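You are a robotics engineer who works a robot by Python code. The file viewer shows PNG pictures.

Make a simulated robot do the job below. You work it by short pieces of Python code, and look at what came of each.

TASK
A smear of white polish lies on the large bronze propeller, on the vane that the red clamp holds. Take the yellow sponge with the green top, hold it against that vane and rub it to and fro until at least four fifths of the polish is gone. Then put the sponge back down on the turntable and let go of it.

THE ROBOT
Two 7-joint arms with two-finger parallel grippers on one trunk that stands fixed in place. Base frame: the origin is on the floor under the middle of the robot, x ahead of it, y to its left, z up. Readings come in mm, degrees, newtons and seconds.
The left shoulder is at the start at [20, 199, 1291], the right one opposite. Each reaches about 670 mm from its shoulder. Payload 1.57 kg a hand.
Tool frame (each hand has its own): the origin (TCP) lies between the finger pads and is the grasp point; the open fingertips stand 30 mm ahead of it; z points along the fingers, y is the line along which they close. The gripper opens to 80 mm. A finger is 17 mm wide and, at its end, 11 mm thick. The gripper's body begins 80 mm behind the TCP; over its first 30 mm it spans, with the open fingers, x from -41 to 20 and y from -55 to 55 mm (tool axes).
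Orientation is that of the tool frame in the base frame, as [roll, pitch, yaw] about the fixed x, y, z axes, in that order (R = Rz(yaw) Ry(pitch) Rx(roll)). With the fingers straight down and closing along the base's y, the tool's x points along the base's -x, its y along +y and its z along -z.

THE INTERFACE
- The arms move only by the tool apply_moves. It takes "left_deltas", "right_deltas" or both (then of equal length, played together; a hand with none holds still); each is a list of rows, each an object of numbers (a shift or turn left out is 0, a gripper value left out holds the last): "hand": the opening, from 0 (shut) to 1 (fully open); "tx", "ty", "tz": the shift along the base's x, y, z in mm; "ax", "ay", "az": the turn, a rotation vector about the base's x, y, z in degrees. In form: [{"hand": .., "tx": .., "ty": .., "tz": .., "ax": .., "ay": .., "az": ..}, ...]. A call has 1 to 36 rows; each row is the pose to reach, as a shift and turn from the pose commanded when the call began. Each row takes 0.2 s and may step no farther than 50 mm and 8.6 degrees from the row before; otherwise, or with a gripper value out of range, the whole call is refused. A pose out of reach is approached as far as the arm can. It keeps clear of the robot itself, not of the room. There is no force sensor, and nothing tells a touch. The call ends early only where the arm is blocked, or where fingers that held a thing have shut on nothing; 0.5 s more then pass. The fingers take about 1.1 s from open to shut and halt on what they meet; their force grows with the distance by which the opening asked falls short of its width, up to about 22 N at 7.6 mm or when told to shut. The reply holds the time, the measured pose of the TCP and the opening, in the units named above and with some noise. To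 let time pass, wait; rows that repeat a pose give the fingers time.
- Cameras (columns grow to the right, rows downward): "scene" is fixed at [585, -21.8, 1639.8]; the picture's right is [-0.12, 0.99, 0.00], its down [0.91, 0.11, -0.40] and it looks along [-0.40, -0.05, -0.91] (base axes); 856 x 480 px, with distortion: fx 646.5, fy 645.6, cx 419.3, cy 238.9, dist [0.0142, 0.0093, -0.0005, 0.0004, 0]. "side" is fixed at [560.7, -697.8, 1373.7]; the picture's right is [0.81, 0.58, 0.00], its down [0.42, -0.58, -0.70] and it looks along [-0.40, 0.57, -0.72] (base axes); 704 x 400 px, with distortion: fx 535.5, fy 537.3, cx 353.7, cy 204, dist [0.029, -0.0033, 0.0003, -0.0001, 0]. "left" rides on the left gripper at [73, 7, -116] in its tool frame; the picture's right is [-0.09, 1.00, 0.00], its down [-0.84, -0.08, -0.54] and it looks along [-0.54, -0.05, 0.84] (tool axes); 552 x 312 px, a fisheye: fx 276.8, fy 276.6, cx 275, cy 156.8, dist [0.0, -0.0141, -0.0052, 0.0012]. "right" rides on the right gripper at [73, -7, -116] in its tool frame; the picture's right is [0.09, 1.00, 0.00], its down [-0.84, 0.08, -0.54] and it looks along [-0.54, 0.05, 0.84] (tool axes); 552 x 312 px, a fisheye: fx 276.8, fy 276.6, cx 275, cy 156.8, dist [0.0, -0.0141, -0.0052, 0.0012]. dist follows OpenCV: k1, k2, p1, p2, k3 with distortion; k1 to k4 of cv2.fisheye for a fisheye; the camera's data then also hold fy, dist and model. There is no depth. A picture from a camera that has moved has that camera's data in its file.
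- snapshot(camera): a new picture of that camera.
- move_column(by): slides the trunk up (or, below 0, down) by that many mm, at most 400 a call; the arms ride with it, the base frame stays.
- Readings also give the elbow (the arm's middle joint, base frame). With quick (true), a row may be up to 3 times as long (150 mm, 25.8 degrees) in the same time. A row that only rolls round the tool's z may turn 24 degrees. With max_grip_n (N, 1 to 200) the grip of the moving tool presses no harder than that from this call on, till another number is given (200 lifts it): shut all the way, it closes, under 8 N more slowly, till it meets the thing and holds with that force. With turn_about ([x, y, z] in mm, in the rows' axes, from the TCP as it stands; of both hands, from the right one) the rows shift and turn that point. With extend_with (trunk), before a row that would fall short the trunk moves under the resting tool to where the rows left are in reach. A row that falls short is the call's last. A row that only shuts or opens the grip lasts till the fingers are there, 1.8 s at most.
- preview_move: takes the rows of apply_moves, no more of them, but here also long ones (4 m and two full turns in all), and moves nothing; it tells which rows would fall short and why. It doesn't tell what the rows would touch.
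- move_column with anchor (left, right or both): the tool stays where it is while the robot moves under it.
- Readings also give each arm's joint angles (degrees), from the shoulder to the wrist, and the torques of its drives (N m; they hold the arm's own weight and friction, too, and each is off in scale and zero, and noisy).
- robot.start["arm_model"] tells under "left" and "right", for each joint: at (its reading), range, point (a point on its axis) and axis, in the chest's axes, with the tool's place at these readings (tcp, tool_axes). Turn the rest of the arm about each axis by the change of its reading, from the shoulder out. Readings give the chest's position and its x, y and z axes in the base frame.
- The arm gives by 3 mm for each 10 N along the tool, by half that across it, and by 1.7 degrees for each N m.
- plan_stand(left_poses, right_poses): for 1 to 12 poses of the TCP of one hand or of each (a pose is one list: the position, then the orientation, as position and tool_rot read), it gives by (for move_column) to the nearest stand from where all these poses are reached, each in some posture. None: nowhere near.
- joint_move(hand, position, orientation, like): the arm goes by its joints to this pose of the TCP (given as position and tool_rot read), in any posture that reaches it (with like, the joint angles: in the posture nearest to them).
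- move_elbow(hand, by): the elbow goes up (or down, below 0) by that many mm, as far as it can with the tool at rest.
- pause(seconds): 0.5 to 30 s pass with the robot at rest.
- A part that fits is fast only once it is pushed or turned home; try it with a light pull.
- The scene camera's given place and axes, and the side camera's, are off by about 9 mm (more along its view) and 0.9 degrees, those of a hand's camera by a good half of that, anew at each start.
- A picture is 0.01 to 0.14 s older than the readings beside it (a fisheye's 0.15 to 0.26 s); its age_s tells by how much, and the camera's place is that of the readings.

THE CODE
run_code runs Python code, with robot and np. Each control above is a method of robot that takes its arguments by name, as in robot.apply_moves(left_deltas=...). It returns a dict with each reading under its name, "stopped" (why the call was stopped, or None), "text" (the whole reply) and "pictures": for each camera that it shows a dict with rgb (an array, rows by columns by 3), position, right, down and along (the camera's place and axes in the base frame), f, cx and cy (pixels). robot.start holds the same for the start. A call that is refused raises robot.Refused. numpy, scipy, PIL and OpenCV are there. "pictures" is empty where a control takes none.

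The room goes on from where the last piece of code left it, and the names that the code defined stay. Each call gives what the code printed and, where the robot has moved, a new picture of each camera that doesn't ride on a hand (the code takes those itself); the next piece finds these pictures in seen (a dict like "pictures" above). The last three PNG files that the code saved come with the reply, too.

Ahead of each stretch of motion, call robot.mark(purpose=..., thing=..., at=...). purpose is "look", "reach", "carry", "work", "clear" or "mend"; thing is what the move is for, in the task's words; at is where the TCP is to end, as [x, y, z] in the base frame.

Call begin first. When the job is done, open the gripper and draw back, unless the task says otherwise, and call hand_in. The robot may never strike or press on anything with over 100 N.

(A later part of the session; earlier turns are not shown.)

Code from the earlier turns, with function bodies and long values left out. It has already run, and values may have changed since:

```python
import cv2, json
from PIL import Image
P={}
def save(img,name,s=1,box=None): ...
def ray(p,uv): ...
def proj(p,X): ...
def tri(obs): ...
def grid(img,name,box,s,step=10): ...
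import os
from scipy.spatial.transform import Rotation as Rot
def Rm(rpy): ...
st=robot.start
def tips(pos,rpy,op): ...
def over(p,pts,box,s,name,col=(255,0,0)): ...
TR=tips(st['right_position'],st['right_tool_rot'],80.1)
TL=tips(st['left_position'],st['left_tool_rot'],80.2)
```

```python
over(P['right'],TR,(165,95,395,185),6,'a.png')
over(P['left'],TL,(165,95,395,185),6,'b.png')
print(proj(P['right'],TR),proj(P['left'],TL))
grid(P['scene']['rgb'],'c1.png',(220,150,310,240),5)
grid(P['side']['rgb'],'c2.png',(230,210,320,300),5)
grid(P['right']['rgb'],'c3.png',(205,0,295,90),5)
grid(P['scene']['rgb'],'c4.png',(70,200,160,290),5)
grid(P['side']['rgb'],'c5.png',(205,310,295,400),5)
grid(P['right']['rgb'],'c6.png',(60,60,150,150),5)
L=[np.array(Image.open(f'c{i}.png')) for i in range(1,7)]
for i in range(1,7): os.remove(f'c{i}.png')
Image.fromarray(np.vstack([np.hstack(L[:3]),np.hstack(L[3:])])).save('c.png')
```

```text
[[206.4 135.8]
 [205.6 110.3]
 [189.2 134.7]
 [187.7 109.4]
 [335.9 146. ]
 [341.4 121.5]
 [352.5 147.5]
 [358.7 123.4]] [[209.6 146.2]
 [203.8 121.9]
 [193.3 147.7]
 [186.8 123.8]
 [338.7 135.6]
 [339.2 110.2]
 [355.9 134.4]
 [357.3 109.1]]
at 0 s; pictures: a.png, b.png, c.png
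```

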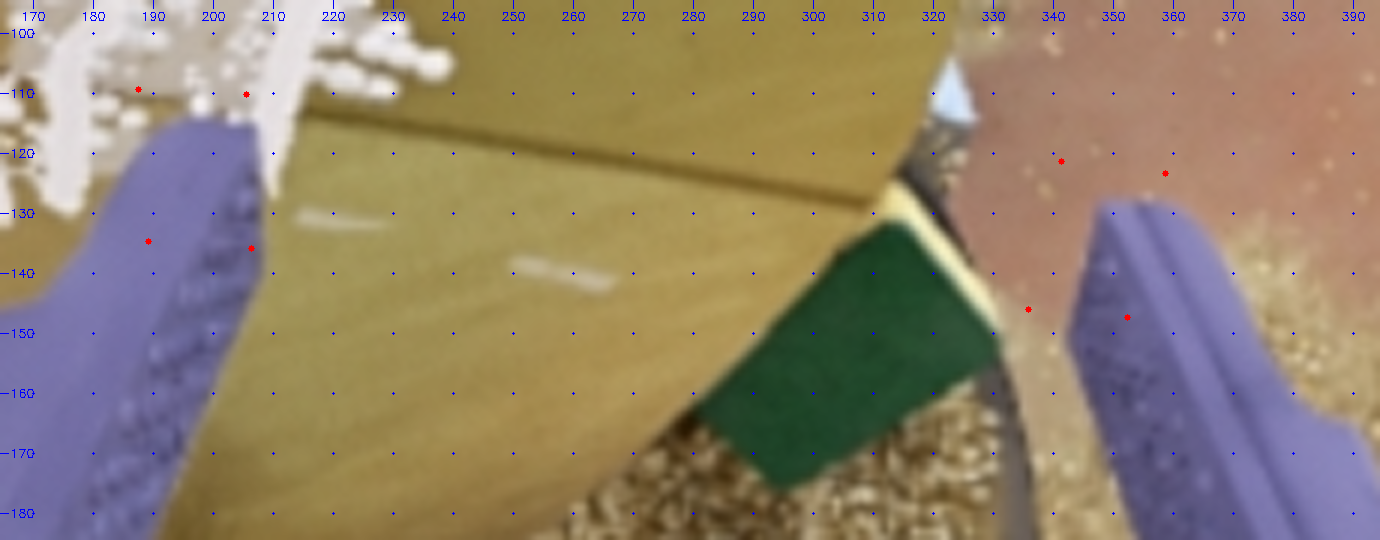

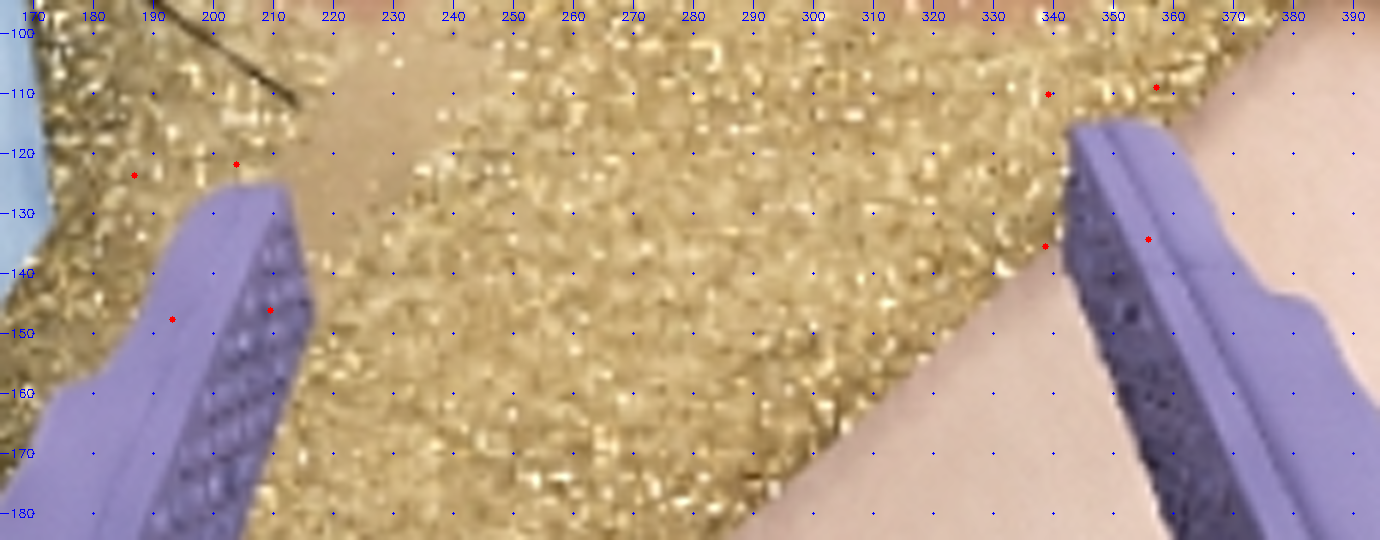

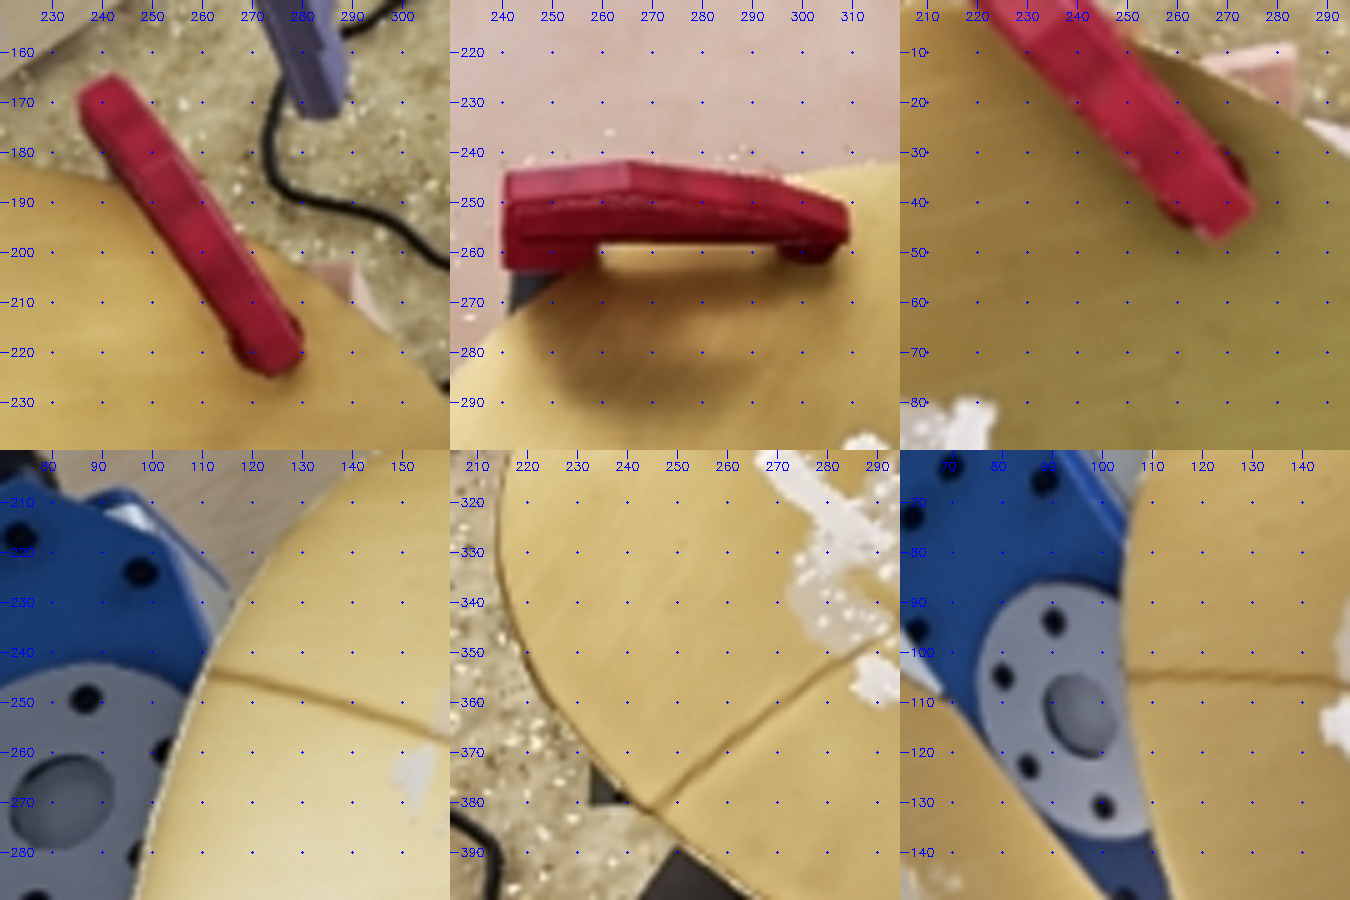

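```python
from scipy.optimize import least_squares
F={
'A':dict(scene=(320,333),side=(415.5,286.3),right=(313.5,130.5),left=(56.5,59.3)),
'B':dict(scene=(341.3,362.5),side=(449.5,281),right=(332.3,152.8),left=(72.3,70.5)),
'C':dict(scene=(294.5,397.5),side=(465.5,326.5),right=(294.5,177.5),left=(61.5,101.7)),
'D':dict(scene=(273,367.5),right=(279.5,163),left=(46.5,90)),
's1':dict(scene=(239.5,275.5),side=(340.7,302.3),right=(236.8,105)),
's2':dict(scene=(230.5,278.2),side=(339.5,309.3),right=(228.3,109.2)),
's3':dict(scene=(209,291.8),side=(344.7,329.5),right=(210,128)),
's4':dict(scene=(229.5,248.7),side=(310.7,297.2),right=(219.7,79.3)),
's5':dict(scene=(193.5,222.5),side=(268,309.3),right=(174,59.5)),
's6':dict(scene=(152,273.5),side=(301.7,360.7),right=(152.2,124.7)),
's7':dict(scene=(162.5,285.5),side=(319,358.5),right=(165.7,132.7)),
's8':dict(scene=(174,286),side=(324,349.8),right=(176,130.7)),
's9':dict(scene=(203,256.7),side=(306.3,317.3),right=(194.5,94.2)),
's10':dict(scene=(177.8,254.2),side=(292,333.7),right=(168.2,98)),
's11':dict(scene=(189.7,273.5),side=(317.8,333.7),right=(186.5,114)),
's12':dict(scene=(202,282.5),side=(332.4,329.5)),
's13':dict(scene=(188.8,282),side=(326.4,338.2)),
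's14':dict(scene=(156,256.5),side=(284,350.5),right=(148,105.8)),
'k1':dict(scene=(211.5,297.5),side=(350.5,330.3),right=(214,130.7)),
'k2':dict(scene=(246,316.2),side=(381.3,316.8),right=(249.7,138.3)),
'k3':dict(scene=(263.5,326.3),side=(396,311.3),right=(266.7,142),left=(27.5,77.5)),
'lr':dict(scene=(312,319.5),side=(405,279.8),right=(309,129),left=(44.5,58.5)),
'll':dict(scene=(111.5,244),side=(245,381.7),right=(105,104.8)),
'clamp':dict(scene=(276.5,222),side=(309,253),right=(271.5,44.5)),
}
def tipmid(pos,rpy,op,sy): return np.array(pos)+Rm(rpy)@np.array([0,sy*op/2,30])
rp,rr=st['right_position'],st['right_tool_rot'];lp,lr=st['left_position'],st['left_tool_rot']
KN=[('scene',tipmid(rp,rr,80.1,-1),(217.7,161)),
('scene',tipmid(rp,rr,80.1,1),proj(P['scene'],tipmid(rp,rr,80.1,1))+[-.5,-7.5]),
('side',tipmid(rp,rr,80.1,1),(330,135.5)),
('side',tipmid(rp,rr,80.1,-1),proj(P['side'],tipmid(rp,rr,80.1,-1))+[.7,2.5]),
('scene',tipmid(lp,lr,80.2,1),(787.7,363.7)),
('scene',tipmid(lp,lr,80.2,-1),proj(P['scene'],tipmid(lp,lr,80.2,-1))+[-.8,-7.3]),
('right',tipmid(rp,rr,80.1,-1),(207.7,126.7)),('right',tipmid(rp,rr,80.1,1),(345,139.5)),
('left',tipmid(lp,lr,80.2,-1),(214.5,135.5)),('left',tipmid(lp,lr,80.2,1),(342.3,127))]
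cams=['scene','side','left','right']
def corr(p,x):
    q=dict(p);A=np.stack([p['right'],p['down'],p['along']],1)
    q['position']=p['position']+A@x[:3]
    A2=A@Rot.from_rotvec(np.radians(x[3:])).as_matrix()
    q['right'],q['down'],q['along']=A2.T
    return q
V={c:(c,P[c]) for c in cams}
def BA():
    names=list(F)
    X0=np.array([tri([(V[c][1],uv) for c,uv in F[n].items()])[0] for n in names])
    def res(x):
        C={c:x[6*i:6*i+6] for i,c in enumerate(cams)}
        Q={v:corr(p,C[c]) for v,(c,p) in V.items()}
        X=x[24:].reshape(-1,3);r=[]
        for c in cams:
            k=1 if c in('scene','side') else .55
            r+=list(C[c]/(k*np.array([5,5,8,.55,.55,.55])))
        for n,Xi in zip(names,X):
            for c,uv in F[n].items(): r+=list((proj(Q[c],Xi)-uv)/.6)
        for c,Xi,uv in KN: r+=list((proj(Q[c],Xi)-uv)/(0.8 if V[c][0] in('scene','side') else 1.2))
        return np.array(r)
    s=least_squares(res,np.r_[np.zeros(24),X0.ravel()],loss='soft_l1')
    C={c:s.x[6*i:6*i+6] for i,c in enumerate(cams)}
    Q={v:corr(p,C[c]) for v,(c,p) in V.items()}
    X=dict(zip(names,s.x[24:].reshape(-1,3)))
    sd=np.sqrt(np.diag(np.linalg.inv(s.jac.T@s.jac)))[24:].reshape(-1,3)
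    for c in cams: print(c,np.round(C[c],2).tolist())
    for n,d in zip(names,sd): print(n,X[n],d,[round(float(np.linalg.norm(proj(Q[c],X[n])-uv)),1) for c,uv in F[n].items()])
    print([round(float(np.linalg.norm(proj(Q[c],Xi)-uv)),1) for c,Xi,uv in KN])
    return C,Q,X
C,Q,X=BA()
for a,b in ['AB','BC','CD','DA']: print(a,b,np.linalg.norm(X[a]-X[b]),np.degrees(np.arctan2(*(X[a]-X[b])[[1,0]])))
S=np.array([X[n] for n in X if n[0]=='s'])
A_=np.c_[S[:,:2]-S.mean(0)[:2],np.ones(len(S))];co=np.linalg.lstsq(A_,S[:,2],rcond=None)[0];print(S.mean(0),co.tolist(),A_@co-S[:,2])
```

```text
scene [-3.58, 3.72, 1.94, -0.38, 0.32, -0.18]
side [-1.2, -4.17, 1.7, -0.15, -0.06, 0.75]
left [-2.35, -0.99, -5.96, -0.05, -0.34, -0.49]
right [-2.08, -1.76, 3.2, 0.45, -0.27, -0.15]
A [ 334.9 -208.4  628.6] [1.6 1.3 2.6] [0.1, 0.4, 0.7, 0.7]
B [ 376.9 -166.4  627.9] [1.6 1.4 2.8] [0.5, 0.7, 0.4, 1.1]
C [ 438.9 -229.4  629.7] [1.7 1.5 2.8] [0.6, 0.4, 0.2, 0.7]
D [ 399.8 -264.1  641.1] [1.7 2.3 3. ] [2.7, 0.8, 1.2]
s1 [ 274.9 -337.2  690.5] [1.4 1.2 2.1] [0.1, 0.1, 0.1]
s2 [ 281.5 -349.2  692.6] [1.4 1.3 2.1] [0.2, 0.0, 0.2]
s3 [ 309.8 -374.9  699.1] [1.4 1.3 2.2] [0.6, 0.4, 0.5]
s4 [ 235.7 -360.4  699. ] [1.4 1.2 2. ] [0.1, 0.4, 0.4]
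s5 [ 205.6 -419.6  716. ] [1.4 1.3 2. ] [0.4, 0.4, 0.2]
s6 [ 298.8 -456.6  723.2] [1.4 1.4 2.1] [0.4, 0.2, 0.2]
s7 [ 313.6 -438.7  717.2] [1.4 1.4 2.1] [0.4, 0.2, 0.2]
s8 [ 310.7 -423.3  713.9] [1.4 1.4 2.1] [0.1, 0.4, 0.3]
s9 [ 256.2 -394.6  707. ] [1.4 1.3 2. ] [0.4, 0.2, 0.1]
s10 [ 260.  -430.4  715.9] [1.4 1.4 2. ] [0.3, 0.2, 0.1]
s11 [ 286.3 -407.   708.5] [1.4 1.3 2. ] [0.3, 0.2, 0.2]
s12 [ 297.  -387.2  703. ] [1.5 1.4 2.3] [0.0, 0.0]
s13 [ 300.2 -405.2  708. ] [1.5 1.4 2.3] [0.1, 0.1]
s14 [ 270.2 -458.9  723. ] [1.4 1.4 2. ] [0.3, 0.2, 0.5]
k1 [ 316.4 -369.8  695.4] [1.4 1.3 2.1] [0.0, 0.2, 0.2]
k2 [ 334.6 -316.6  677.5] [1.4 1.3 2.2] [0.1, 0.2, 0.1]
k3 [ 344.7 -289.7  667.4] [1.5 1.3 2.3] [0.2, 0.3, 0.3, 0.7]
lr [ 321.1 -221.8  652.7] [1.5 1.4 2.4] [0.9, 0.2, 0.4, 0.2]
ll [ 263.8 -523.9  736.9] [1.4 1.6 2.1] [0.3, 0.2, 0.2]
clamp [ 182.5 -295.9  701.1] [1.4 1.1 2.1] [0.3, 0.2, 0.4]
[0.5, 0.8, 0.3, 0.2, 0.3, 0.2, 1.9, 0.7, 0.3, 0.7]
A B 59.40521155512045 -134.9882415548599
B C 88.47168825173222 134.5328124691611
C D 53.52103033280936 41.519482280936714
D A 86.42423819256541 -40.641322278291135
[ 278.6 -403.1  708.4] [-0.03739841916615669, -0.27652085168456697, 708.3575056595008] [-0.3  0.8  0.3 -0.8 -0.3 -0.8 -0.3 -1.2 -0.2  0.7  0.6  0.3  0.2  1.1]
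at 0 s; pictures: none, as the robot has not moved
```

```python
del F['D']
def onz(p,uv,z):
    d=ray(p,uv); return p['position']+d*((z-p['position'][2])/d[...,2])[...,None]
def curve_match(p1,pts1,p2,poly2,zr=(550,900)):
    poly2=np.array(poly2,float); out=[]
    dense=np.vstack([np.linspace(a,b,60) for a,b in zip(poly2[:-1],poly2[1:])])
    for uv in pts1:
        zs=np.arange(*zr,0.5); d=ray(p1,uv)
        Xs=p1['position']+d*((zs-p1['position'][2])/d[2])[:,None]
        u=proj(p2,Xs); dd=np.linalg.norm(u[:,None]-dense[None],axis=2).min(1)
        i=dd.argmin(); out.append(np.r_[Xs[i],dd[i]])
    return np.array(out)
cen=(X['A']+X['C'])/2; ul=np.array([.704,-.710,0]); us=np.array([.710,.704,0])
e=[(312,319.5),(300,336),(290,347.5),(280,358),(270,368.3),(260,378)]
for p2,poly in [(Q['left'],[(42,38),(44.5,58.5),(44.5,80),(43.3,100),(42,124)]),(Q['side'],[(392,265),(405,280),(420,301),(430,318),(438,333),(449,359)])]:
    E=curve_match(Q['scene'],e,p2,poly)
    print(np.c_[E,(E[:,:3]-cen)@ul,(E[:,:3]-cen)@us])
# thickness
for h in (24,26,28,30,32,34):
    print(h,proj(Q['left'],X['A']-[0,0,h]),proj(Q['left'],X['B']-[0,0,h]),proj(Q['side'],X['C']-[0,0,h]),proj(Q['scene'],X['C']-[0,0,h]))
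grid(P['scene']['rgb'],'a.png',(110,380,420,480),4,20)
grid(P['side']['rgb'],'b.png',(470,230,704,400),4,20)
grid(P['left']['rgb'],'c.png',(0,80,180,270),5,20)
```

```text
[[ 321.7 -219.7  656.     0.1  -45.3  -46.9]
 [ 349.3 -233.9  653.     0.1  -15.8  -37.3]
 [ 368.2 -246.5  649.5    0.1    6.5  -32.7]
 [ 385.8 -259.   647.5    0.1   27.7  -29. ]
 [ 403.1 -271.   647.     0.1   48.4  -25.2]
 [ 419.1 -283.5  645.     0.    68.6  -22.6]]
[[ 320.2 -220.8  650.5    0.2  -45.6  -48.7]
 [ 348.3 -234.8  649.     0.2  -15.9  -38.6]
 [ 368.2 -246.5  649.5    0.1    6.5  -32.7]
 [ 386.4 -258.3  650.5    0.1   27.6  -28.1]
 [ 403.7 -270.3  650.     0.1   48.3  -24.2]
 [ 419.9 -282.3  649.5    0.1   68.3  -21.2]]
24 [61.9 56.4] [77.8 68.4] [463.8 334.5] [296.8 399.7]
26 [62.4 56.2] [78.3 68.1] [463.6 335.2] [297.  399.9]
28 [62.9 56. ] [78.8 67.9] [463.5 335.8] [297.2 400.2]
30 [63.4 55.8] [79.2 67.6] [463.3 336.4] [297.4 400.4]
32 [63.9 55.5] [79.7 67.4] [463.1 337.1] [297.6 400.6]
34 [64.4 55.3] [80.2 67.1] [463.  337.7] [297.8 400.8]
at 0 s; pictures: a.png, b.png, c.png
```

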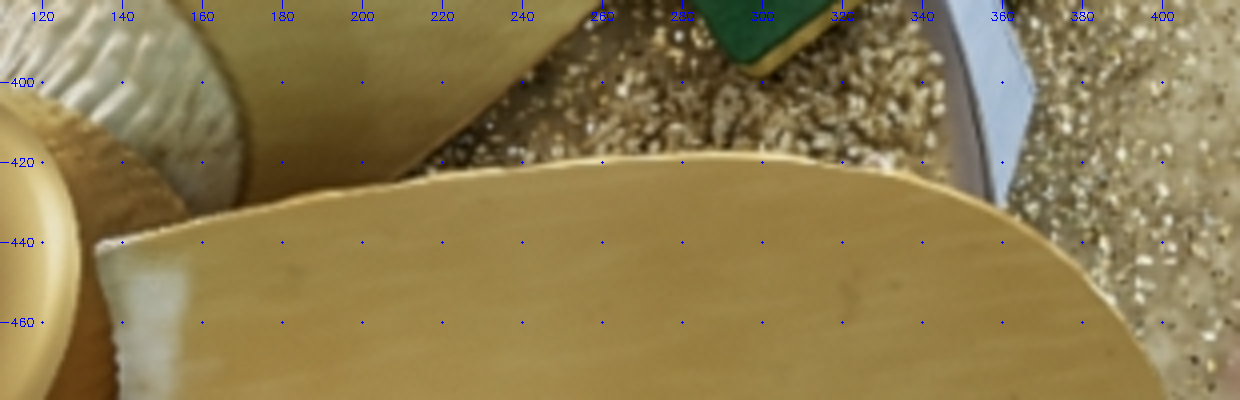

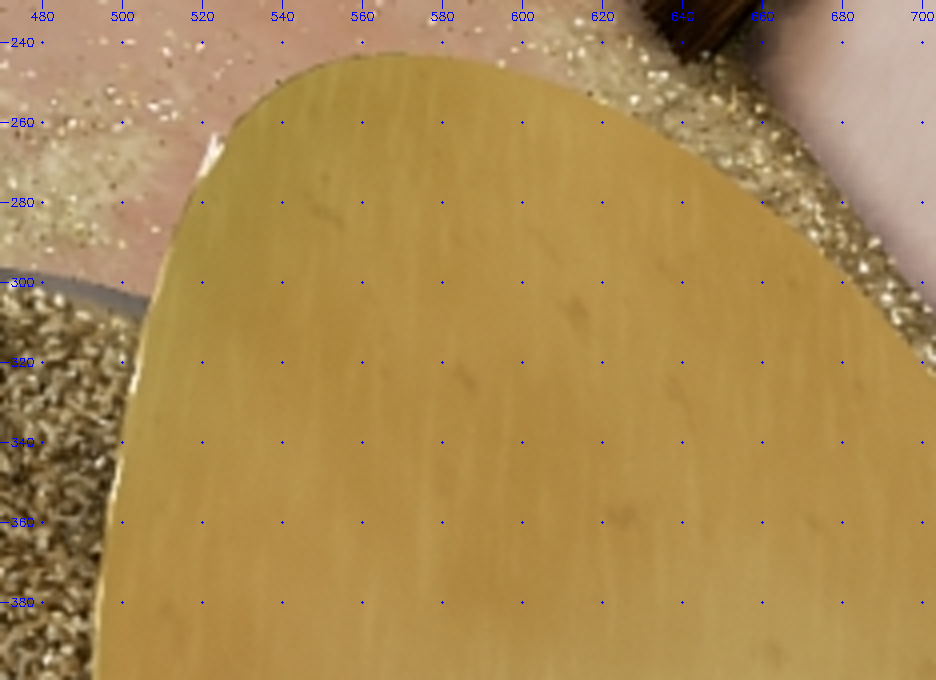

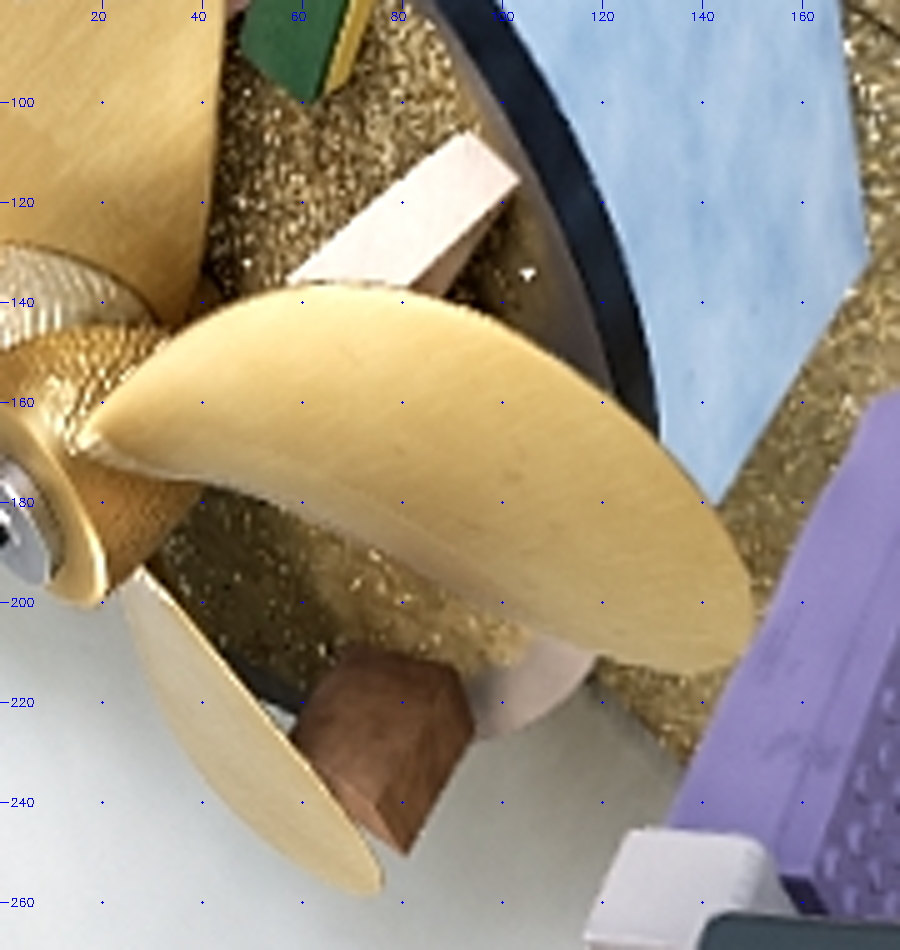

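```python
# finger profile from right hand camera (tool x=+8.5 face)
R0=Rm(rr); q=Q['right']
def tool_on_x(uv,x=8.5):
    o=R0.T@(q['position']-np.array(rp)); d=R0.T@ray(q,uv); return o+d*(x-o[0])/d[0]
for uv in [(347.5,128),(358,128),(365,132),(372,146),(378,159),(383,163),(390,166),(395,175),(410,200),(425,232),(437,265)]:
    print(uv,tool_on_x(uv,8))
e2=[(160,435),(200,426),(240,420.5),(280,417.5),(310,418),(335,422),(360,433),(380,447)]
E2=curve_match(Q['scene'],e2,Q['left'],[(16,167),(30,150),(42,141),(58,136),(80,136.5),(100,144),(120,157),(140,178)],(650,900))
print(np.c_[E2,(E2[:,:3]-cen)@ul,(E2[:,:3]-cen)@us])
E2b=curve_match(Q['scene'],e2[2:],Q['side'],[(560,243),(540,251),(525,265),(515,283),(505,312),(498,350),(493,399)],(650,900))
print(np.c_[E2b,(E2b[:,:3]-cen)@ul,(E2b[:,:3]-cen)@us])
def us_(Xs): Xs=np.atleast_2d(Xs); return np.c_[Xs,(Xs[:,:3]-cen)@ul,(Xs[:,:3]-cen)@us]
print('rim',us_(onz(Q['scene'],[(313,320),(322,332),(342,369),(350,392),(356,422)],598)), us_(onz(Q['side'],[(456,295),(480,297.5),(505,303.5)],598)))
print('pink',us_(onz(Q['left'],[(46,58),(50,72),(50,78),(46,83)],598)))
e3=[(318,308),(324,290),(326,270),(322,248),(312,230),(300,218)]
E3=curve_match(Q['scene'],e3,Q['side'],[(405,280),(394,266),(380,255),(362,247),(340,243),(320,242),(300,244)]);print(us_(E3))
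for a,b in [((240,166),(241,247)),((251,184),(266,245)),((268,209),(295,249))]:
    x,er=tri([(Q['scene'],a),(Q['side'],b)]);print('clamp',x,er,x[2]-(co[2]+(x[:2]-S.mean(0)[:2])@co[:2]))
grid(P['right']['rgb'],'a.png',(330,115,470,290),6)
```

```text
(347.5, 128) [ 8.  39.8 28.5]
(358, 128) [ 8.  46.7 30.1]
(365, 132) [ 8.  49.9 25.7]
(372, 146) [ 8.  49.2  9.4]
(378, 159) [ 8.  48.4 -3.5]
(383, 163) [ 8.  50.1 -6.8]
(390, 166) [ 8.  53.1 -9. ]
(395, 175) [  8.   53.  -16.4]
(410, 200) [  8.   53.7 -34. ]
(425, 232) [  8.   53.  -52.3]
(437, 265) [  8.   51.6 -67.7]
[[ 526.9 -363.1  767.5    1.3  200.9   -2.1]
 [ 512.1 -307.1  791.5    0.1  150.8   26.9]
 [ 495.6 -269.7  752.     0.1  112.5   41.4]
 [ 484.6 -219.8  743.5    0.1   69.4   68.7]
 [ 480.9 -179.3  746.5    0.    38.    94.6]
 [ 481.8 -145.5  745.     0.1   14.7  119.1]
 [ 491.1 -110.8  737.5    0.    -3.4  150.1]
 [ 505.3  -81.9  734.     0.1  -13.9  180.5]]
[[ 495.4 -270.1  750.5    0.1  112.7   41. ]
 [ 485.6 -217.9  752.5    0.1   68.8   70.8]
 [ 483.  -176.3  764.     0.8   37.4   98.2]
 [ 479.4 -148.2  724.5    0.    15.   115.4]
 [ 490.9 -111.   735.5    0.1   -3.4  149.8]
 [ 505.1  -82.1  731.     0.1  -13.9  180.2]]
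rim [[ 306.6 -229.5  598.   -49.   -64.4]
 [ 325.  -211.   598.   -49.2  -38.4]
 [ 381.4 -168.2  598.   -39.9   31.8]
 [ 416.  -149.6  598.   -28.7   69.5]
 [ 460.5 -132.9  598.    -9.3  112.8]] [[ 392.  -163.7  598.   -35.6   42.5]
 [ 428.1 -144.9  598.   -23.6   81.4]
 [ 468.1 -131.8  598.    -4.7  119. ]]
pink [[ 321.8 -276.   598.    -5.3  -86.4]
 [ 361.2 -274.8  598.    21.6  -57.6]
 [ 376.4 -281.6  598.    37.1  -51.6]
 [ 385.2 -304.1  598.    59.3  -61.2]]
[[ 301.6 -214.1  654.5    0.   -63.4  -57.2]
 [ 272.7 -209.   660.     0.1  -87.5  -74.1]
 [ 240.  -211.1  663.5    0.1 -109.   -98.8]
 [ 204.  -223.8  666.     0.1 -125.3 -133.3]
 [ 177.1 -244.3  672.5    0.1 -129.7 -166.8]
 [ 162.6 -265.3  682.5    0.1 -125.  -191.9]]
clamp [ 105.9 -365.2  732.6] [0.1 0.1] 28.257950133220334
clamp [ 135.7 -340.5  733.1] [0.3 0.3] 36.652660274250934
clamp [ 167.1 -310.5  714.6] [0.3 0.3] 27.698818307885517
at 0 s; pictures: a.png
```

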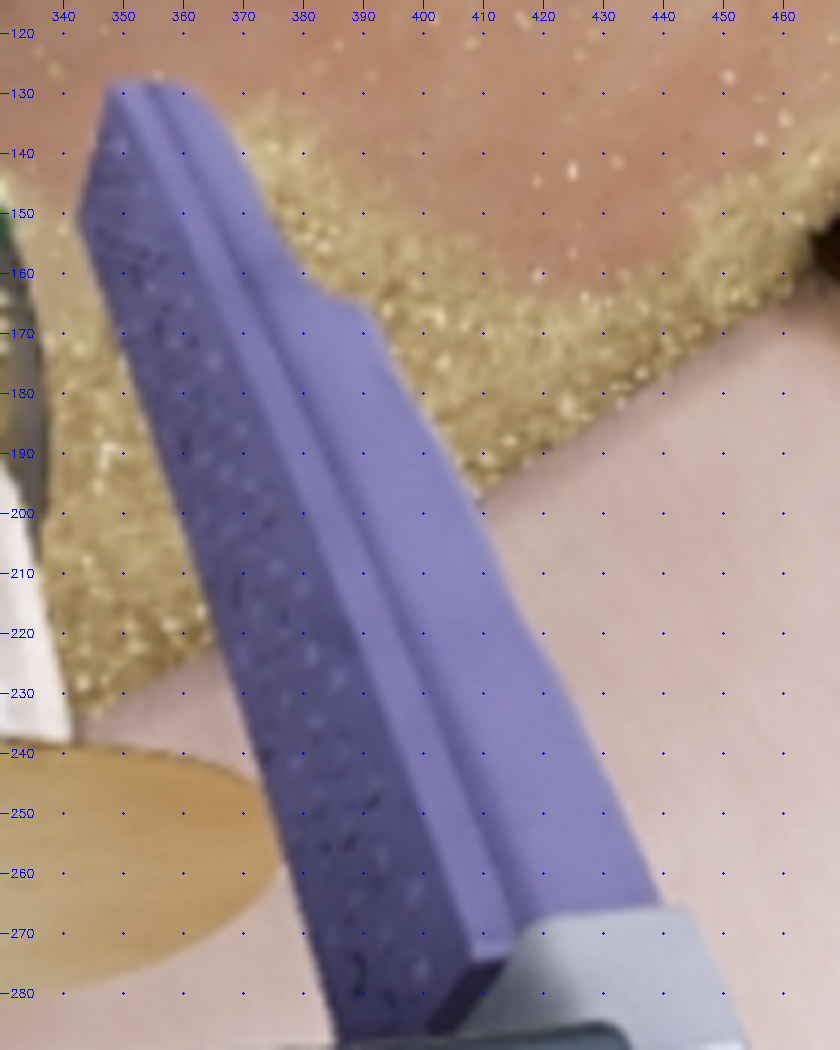

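```python
Z=np.array([0,0,1.])
ul=ul/np.linalg.norm(ul); us=np.cross(Z,ul)
def frame(u,n,p):
    n=n/np.linalg.norm(n);u=u-n*(u@n);u=u/np.linalg.norm(u);s=np.cross(n,u);p=np.radians(p)
    z=np.sin(p)*u-np.cos(p)*n;return np.stack([np.cross(s,z),s,z],1)
def rpy(R): return Rot.from_matrix(R).as_euler('xyz',degrees=True)
def at_tip(u,s,z,p):
    R=frame(ul,Z,p);t=cen+u*ul+s*us;t[2]=z;return t-30*R[:,2],R
nv=np.array([-co[0],-co[1],1]);nv/=np.linalg.norm(nv)
ua=np.array([.982,-.19,0])
poses=[at_tip(-75,8,665,40),at_tip(-32,8,616,40),at_tip(-20,32,616,40),at_tip(18,22,610,20),at_tip(18,22,720,20)]
for xy in [(255,-455),(295,-345),(245,-440),(265,-350)]:
    R=frame(ua,nv,20);t=np.r_[xy,co[2]+(np.array(xy)-S.mean(0)[:2])@co[:2]]+10*nv;poses.append((t-30*R[:,2],R))
pl=[list(map(float,np.r_[t,rpy(R)])) for t,R in poses];print(np.array(pl))
print(robot.plan_stand(right_poses=pl)['text'])
for by in(-200,-250,-280):
    print(by,[round(float(np.linalg.norm(t-210*R[:,2]-[20,-199,1291+by]))) for t,R in poses])
```

```text
[[ 326.2 -146.3  688.  -180.    40.   134.8]
 [ 356.5 -176.9  639.  -180.    40.   134.8]
 [ 382.  -168.5  639.  -180.    40.   134.8]
 [ 408.  -208.9  638.2 -180.    20.   134.8]
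 [ 408.  -208.9  748.2 -180.    20.   134.8]
 [ 246.3 -442.9  760.2 -163.4   20.1  174.9]
 [ 286.3 -332.9  728.3 -163.4   20.1  174.9]
 [ 236.3 -427.9  756.5 -163.4   20.1  174.9]
 [ 256.3 -337.9  730.8 -163.4   20.1  174.9]]
by: -300.0
-200 [354, 396, 415, 425, 370, 280, 276, 267, 254]
-250 [322, 361, 381, 397, 353, 258, 247, 243, 223]
-280 [305, 342, 363, 383, 346, 249, 234, 233, 209]
at 0 s; pictures: scene, side
```

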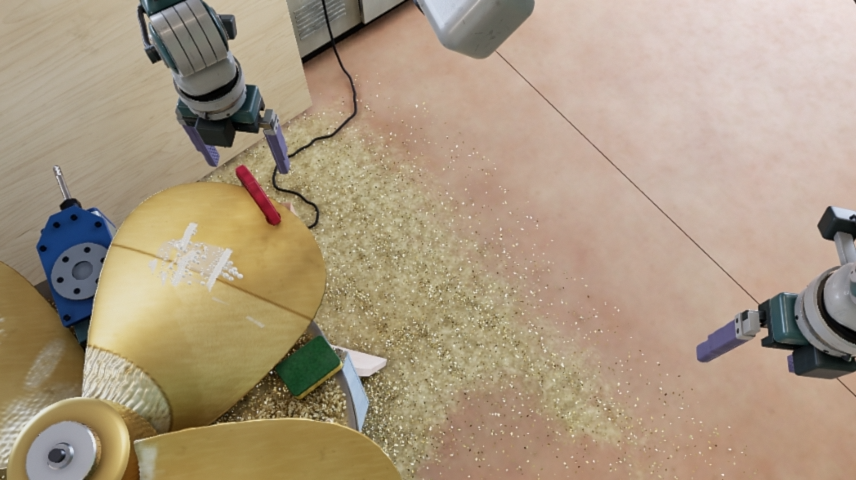

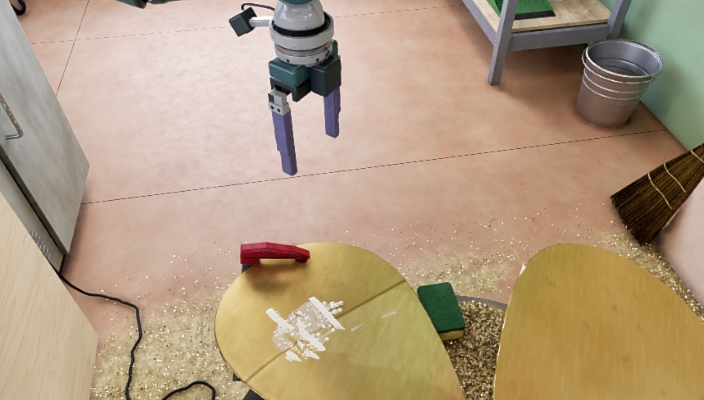

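```python
am=st['arm_model']['right'];q0=np.array(am['at']);rng=np.array(am['range']);AP=np.array(am['point']);AX=np.array(am['axis']);AX/=np.linalg.norm(AX,axis=1,keepdims=True)
def fk(q,full=False):
    R=np.eye(3);t=np.zeros(3);ps=[];axs=[]
    for i in range(7):
        ps.append(R@AP[i]+t);axs.append(R@AX[i])
        Ri=Rot.from_rotvec(AX[i]*np.radians(q[i]-q0[i])).as_matrix()
        t=t+R@(AP[i]-Ri@AP[i]);R=R@Ri
    out=R@np.array(am['tcp'])+t,R@np.array(am['tool_axes']).T
    return out+(np.array(ps),np.array(axs)) if full else out
def ik(t,R,chest,qi,w=0.02):
    def res(q):
        a,b=fk(q);return np.r_[a+chest-t,100*Rot.from_matrix(b@R.T).as_rotvec(),w*(q-qi)]
    s=least_squares(res,np.clip(qi,rng[:,0]+4,rng[:,1]-4),bounds=(rng[:,0]+3,rng[:,1]-3));return s.x,np.linalg.norm(s.fun[:6])
for pf in (10,):
  poses=[at_tip(-75,8,665,40),at_tip(-32,8,616,40),at_tip(-20,32,616,40),at_tip(16,22,610,pf),at_tip(16,22,720,pf)]
  for xy in [(295,-345),(255,-455),(245,-440),(265,-350)]:
    R=frame(ua,nv,pf);t=np.r_[xy,co[2]+(np.array(xy)-S.mean(0)[:2])@co[:2]]+10*nv;poses.append((t-30*R[:,2],R))
  for by in(-200,-230,-260,-300):
    q=q0.copy();print(by)
    for t,R in poses:
        q,e=ik(t,R,np.array([0,0,1291.6+by]),q);print(q,round(e,1),fk(q,1)[2][3]+[0,0,1291.6+by])
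for t,R in poses: print(robot.plan_stand(right_poses=[list(map(float,np.r_[t,rpy(R)]))])['text'])
```

```text
-200
[ 10.7   8.4 -49.   93.3 -26.5 -95.8  90.8] 0.0 [  81.2 -214.3  859.3]
[ 14.7   8.9 -46.7  75.2 -23.7 -80.1  94.5] 0.0 [  97.9 -217.   864.6]
[ 20.2   4.8 -46.3  65.7 -22.9 -77.   94.3] 0.0 [ 119.9 -200.1  872.6]
[ 34.9   9.3 -26.7  49.8  13.5 -74.7  61. ] 0.0 [ 175.2 -226.   909.7]
[  35.6   14.8  -23.8   78.8   17.1 -102.4   63.2] 0.0 [ 175.8 -250.   915.4]
[  6.6  47.9 -22.6 111.8  27.8 -96.7  38.6] 0.0 [  63.4 -369.7  927.7]
[-19.4  56.   13.2 111.4  38.7 -88.7  19.8] 0.0 [   1.4 -400.7  961.7]
[-22.3  54.5  13.5 115.9  36.8 -89.7  22.4] 0.0 [  -7.3 -397.2  957.9]
[  -6.3   41.4   -8.   119.4   21.2 -100.6   30.9] 0.0 [  25.9 -354.6  908.1]
-230
[  11.9    9.3  -49.   100.6  -25.5 -102.5   87.4] 0.0 [  86.2 -218.1  831. ]
[ 14.4  11.  -46.1  84.9 -22.1 -87.1  90.8] 0.0 [  96.8 -226.2  835.1]
[ 19.6   7.2 -45.7  76.2 -21.2 -84.4  90.3] 0.0 [ 117.6 -210.5  841.9]
[ 33.4  11.5 -25.7  60.8  14.1 -83.5  61.7] 0.0 [ 170.  -235.5  877. ]
[  37.8   15.1  -22.6   83.    17.8 -108.7   63.2] 0.0 [ 182.3 -251.5  891.8]
[   7.4   48.   -18.1  116.7   29.9 -103.5   37.2] 0.0 [  66.2 -371.3  900.1]
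[-16.8  53.   19.5 115.2  38.7 -97.7  15.4] 0.0 [   4.1 -395.4  923.4]
[-19.6  51.2  19.9 119.9  37.2 -98.9  17.8] 0.0 [  -4.8 -391.   918.7]
[  -4.7   40.    -3.3  124.3   22.4 -108.4   28. ] 0.0 [  30.9 -351.7  875.9]
-260
[  14.1    9.9  -49.2  107.   -24.3 -109.3   84.5] 0.0 [  95.  -220.4  803.9]
[ 15.1  12.7 -45.8  93.  -20.5 -93.9  87.6] 0.0 [  99.5 -233.1  807. ]
[ 20.1   9.1 -45.4  84.8 -19.6 -91.3  87.1] 0.0 [ 119.4 -218.2  813.3]
[ 33.3  12.8 -24.4  69.   14.5 -91.2  62. ] 0.0 [ 169.3 -241.3  847.6]
[  43.4   20.6  -29.4   86.    27.8 -112.    69.7] 0.0 [ 193.6 -271.   881.2]
[  15.3   57.5  -25.6  120.6   40.5 -104.    45.3] 0.0 [  79.3 -394.6  904.7]
[ -16.6   56.9   23.   118.    43.8 -102.1   17.1] 0.0 [   8.2 -404.9  907.7]
[ -19.3   54.9   23.6  122.9   42.5 -103.5   19.5] 0.0 [   0.1 -400.7  902. ]
[  -1.    47.8   -5.2  128.4   31.5 -112.    34.9] 0.0 [  43.2 -374.6  868.7]
-300
[   9.7    1.2  -39.6  114.   -35.6 -112.    68.2] 0.0 [  80.5 -187.1  758.9]
[  9.8   5.2 -34.  102.2 -29.7 -97.7  72.4] 0.0 [  82.2 -206.1  759.2]
[ 15.2   2.4 -33.4  94.1 -28.9 -95.6  72.6] 0.0 [ 104.  -194.4  766.1]
[  32.1    5.4  -10.7   77.1    2.3 -101.9   52.7] 0.0 [ 168.6 -216.7  803.1]
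[  42.6  -20.    17.9   90.4  -38.3 -112.    21.9] 9.8 [ 192.3 -124.7  840.8]
[  28.2  -19.7   34.3  124.5  -45.8 -112.   -48.3] 0.0 [ 147.8 -132.1  798.9]
[  44.9   -4.6   58.1  120.4  -46.6 -112.   -75.6] 0.0 [ 199.4 -202.   831.1]
[  43.7   -8.4   58.7  125.5  -47.7 -112.   -77.5] 0.0 [ 195.8 -186.1  827.7]
[  21.4  -20.    33.4  133.2  -43.5 -112.   -50.3] 6.4 [ 124.3 -130.7  785.7]
by: -200.0
by: -300.0
by: -300.0
by: -400.0
by: -300.0
by: -100.0
by: -100.0
by: -100.0
by: -100.0
at 0 s; pictures: scene, side
```

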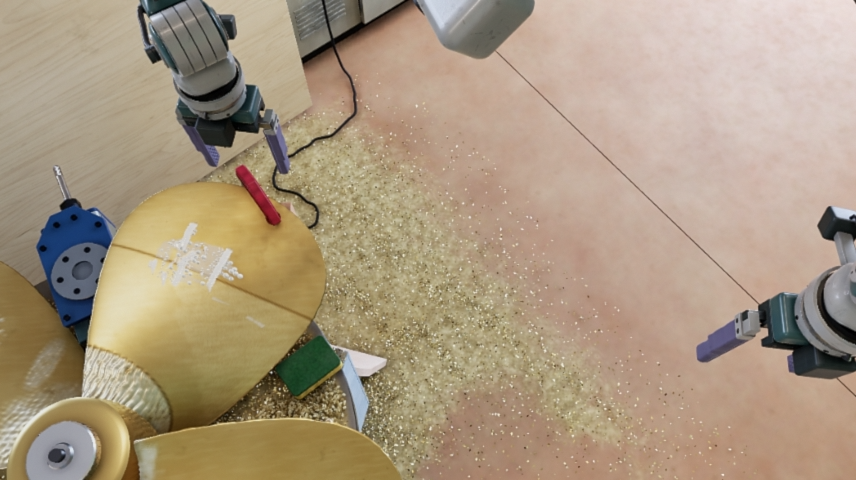

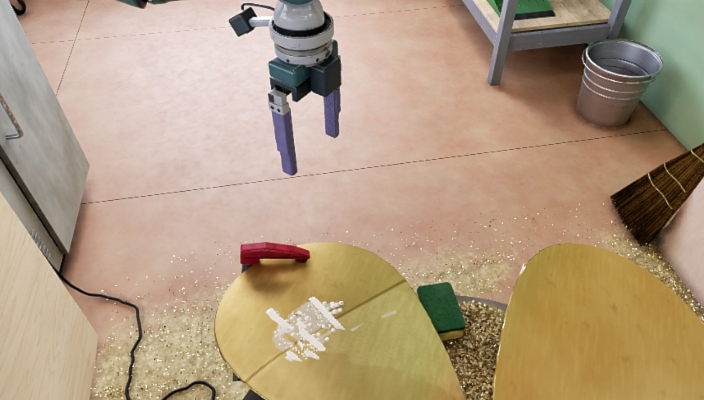

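```python
from scipy.spatial.transform import Slerp
cmd=dict(t=np.array([198.5,-287.0,944.9]),R=Rm([-180,0.05,-179.85]))
def mkrow(t,R,hand=None):
    d=t-cmd['t'];a=np.degrees(Rot.from_matrix(R@cmd['R'].T).as_rotvec())
    r=dict(tx=float(d[0]),ty=float(d[1]),tz=float(d[2]),ax=float(a[0]),ay=float(a[1]),az=float(a[2]))
    if hand is not None: r['hand']=float(hand)
    return r
def seg(a,b,n,ease=False):
    sl=Slerp([0,1],Rot.from_matrix([a[1],b[1]]));out=[]
    for k in range(1,n+1):
        f=k/n
        if ease: f=0.5*f+0.5*(3*f*f-2*f**3)
        out.append((a[0]+(b[0]-a[0])*f,sl(min(f,1)).as_matrix()))
    return out
def now(): return cmd['t'].copy(),cmd['R'].copy()
def show(r):
    print('stopped',r['stopped'],'t',r['time'],'pos',r['right_position'],'rot',r['right_tool_rot'],'open',r['right_opening'])
    print(' err',np.array(r['right_position'])-cmd['t'],np.degrees(Rot.from_matrix(Rm(r['right_tool_rot'])@cmd['R'].T).as_rotvec()),'q',r['right_joint angles'],'tau',r['right_joint torques'],'chest',r['chest position'])
def go(path,**kw):
    rows=[mkrow(*p) for p in path]
    r=robot.apply_moves(right_deltas=rows,**kw)
    if r['stopped']: print(r['text'])
    cmd['t'],cmd['R']=path[-1][0].copy(),path[-1][1].copy()
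    show(r);return r
def pre(path): print(robot.preview_move(right_deltas=[mkrow(*p) for p in path])['text'])
t1,R1=at_tip(-72,9,675,30)
path=seg(now(),(t1+[0,0,230],R1),9,True);print(t1)
pre(path)
```

```text
[ 332.  -150.8  701. ]
every row is in reach
at 0 s; pictures: scene, side
```

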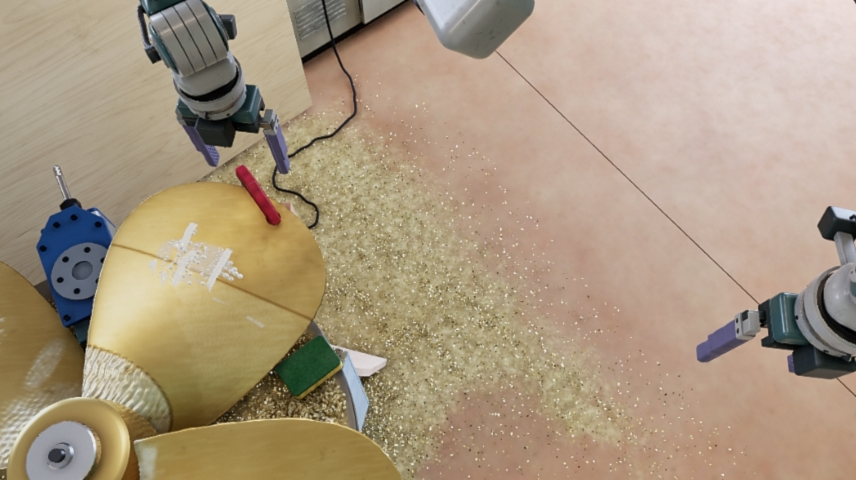

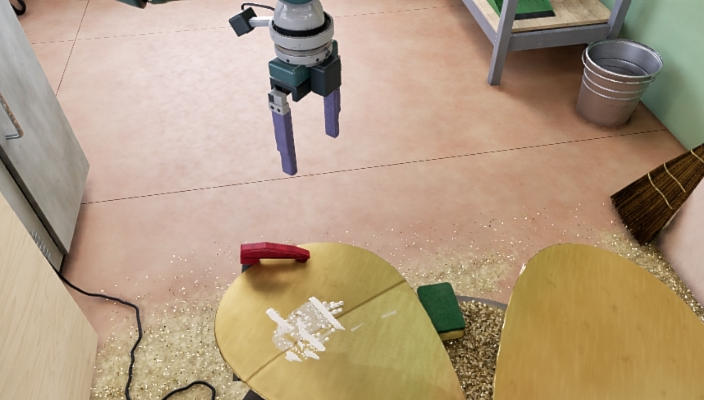

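```python
robot.mark(purpose='reach',thing='yellow sponge with the green top',at=[float(v) for v in t1])
r=go(path)
def snap(c): return robot.snapshot(camera=c)['pictures'][c]
P1={c:snap(c) for c in ['scene','side','right']}
P1['right']=snap('right'); r1=r
save(P1['right']['rgb'],'a.png',2)
```

```text
stopped None t 2.2 pos [331.6, -150.8, 930.6] rot [-179.7, 30.1, 134.8] open 80.1
 err [-0.4  0.  -0.4] [-0.3  0.1 -0.1] q [17.0, 12.5, -44.7, 104.6, -9.8, -107.1, 84.5] tau [5.07, -0.44, 0.7, 3.66, -0.39, 0.09, -0.08] chest [0.2, -0.8, 1291.6]
at 2 s; pictures: scene, side, a.png
```

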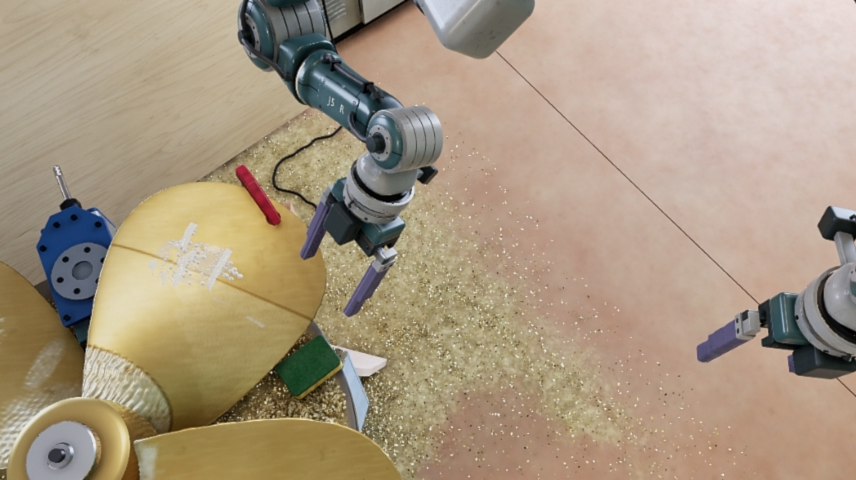

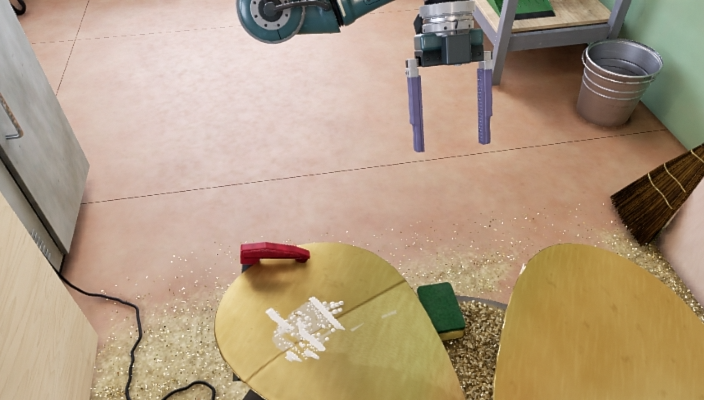

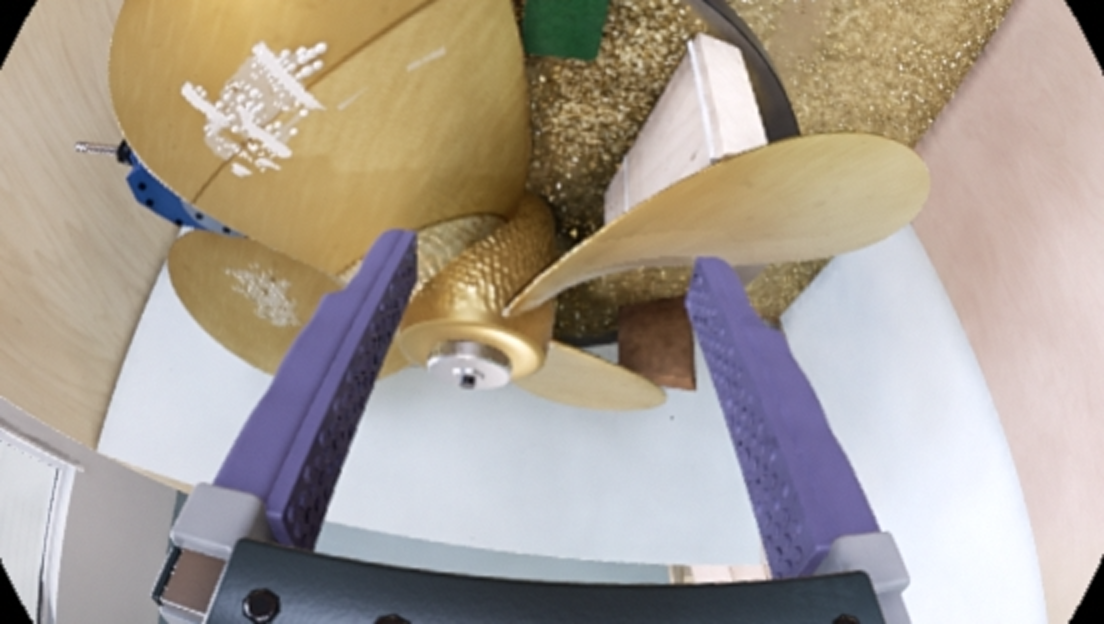

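```python
r=robot.move_column(by=-230);cmd['t']=cmd['t']+[0,0,-230];show(r);r2=r
P2={c:snap(c) for c in ['scene','side','right']};P2['right']=snap('right')
def cq(p,c): return corr(p,C[c])
Q2={c:cq(P2[c],c) for c in P2}
box8=np.array([cen+a*44.2*ul+b*29.7*us-[0,0,h] for a in(-1,1) for b in(-1,1) for h in(0,30)])
edge=np.vstack([E[:,:3],E3[:3,:3]])
over(Q2['right'],np.vstack([box8,edge]),(170,20,380,170),6,'a.png')
T2=tips(r['right_position'],r['right_tool_rot'],80.1)
over(Q2['side'],T2,(370,190,510,345),6,'b.png')
over(Q2['scene'],T2,(265,265,410,410),6,'c.png')
```

```text
stopped None t 5.6 pos [332.5, -149.8, 700.3] rot [-179.8, 30.1, 135.0] open 80.1
 err [ 0.5  1.  -0.7] [-0.2  0.1  0.1] q [17.3, 13.2, -45.1, 105.0, -9.0, -107.2, 84.9] tau [4.81, -0.86, 0.79, 3.06, -0.39, 0.09, -0.08] chest [-1.2, -0.9, 1061.0]
at 6 s; pictures: scene, side, a.png, b.png, c.png
```

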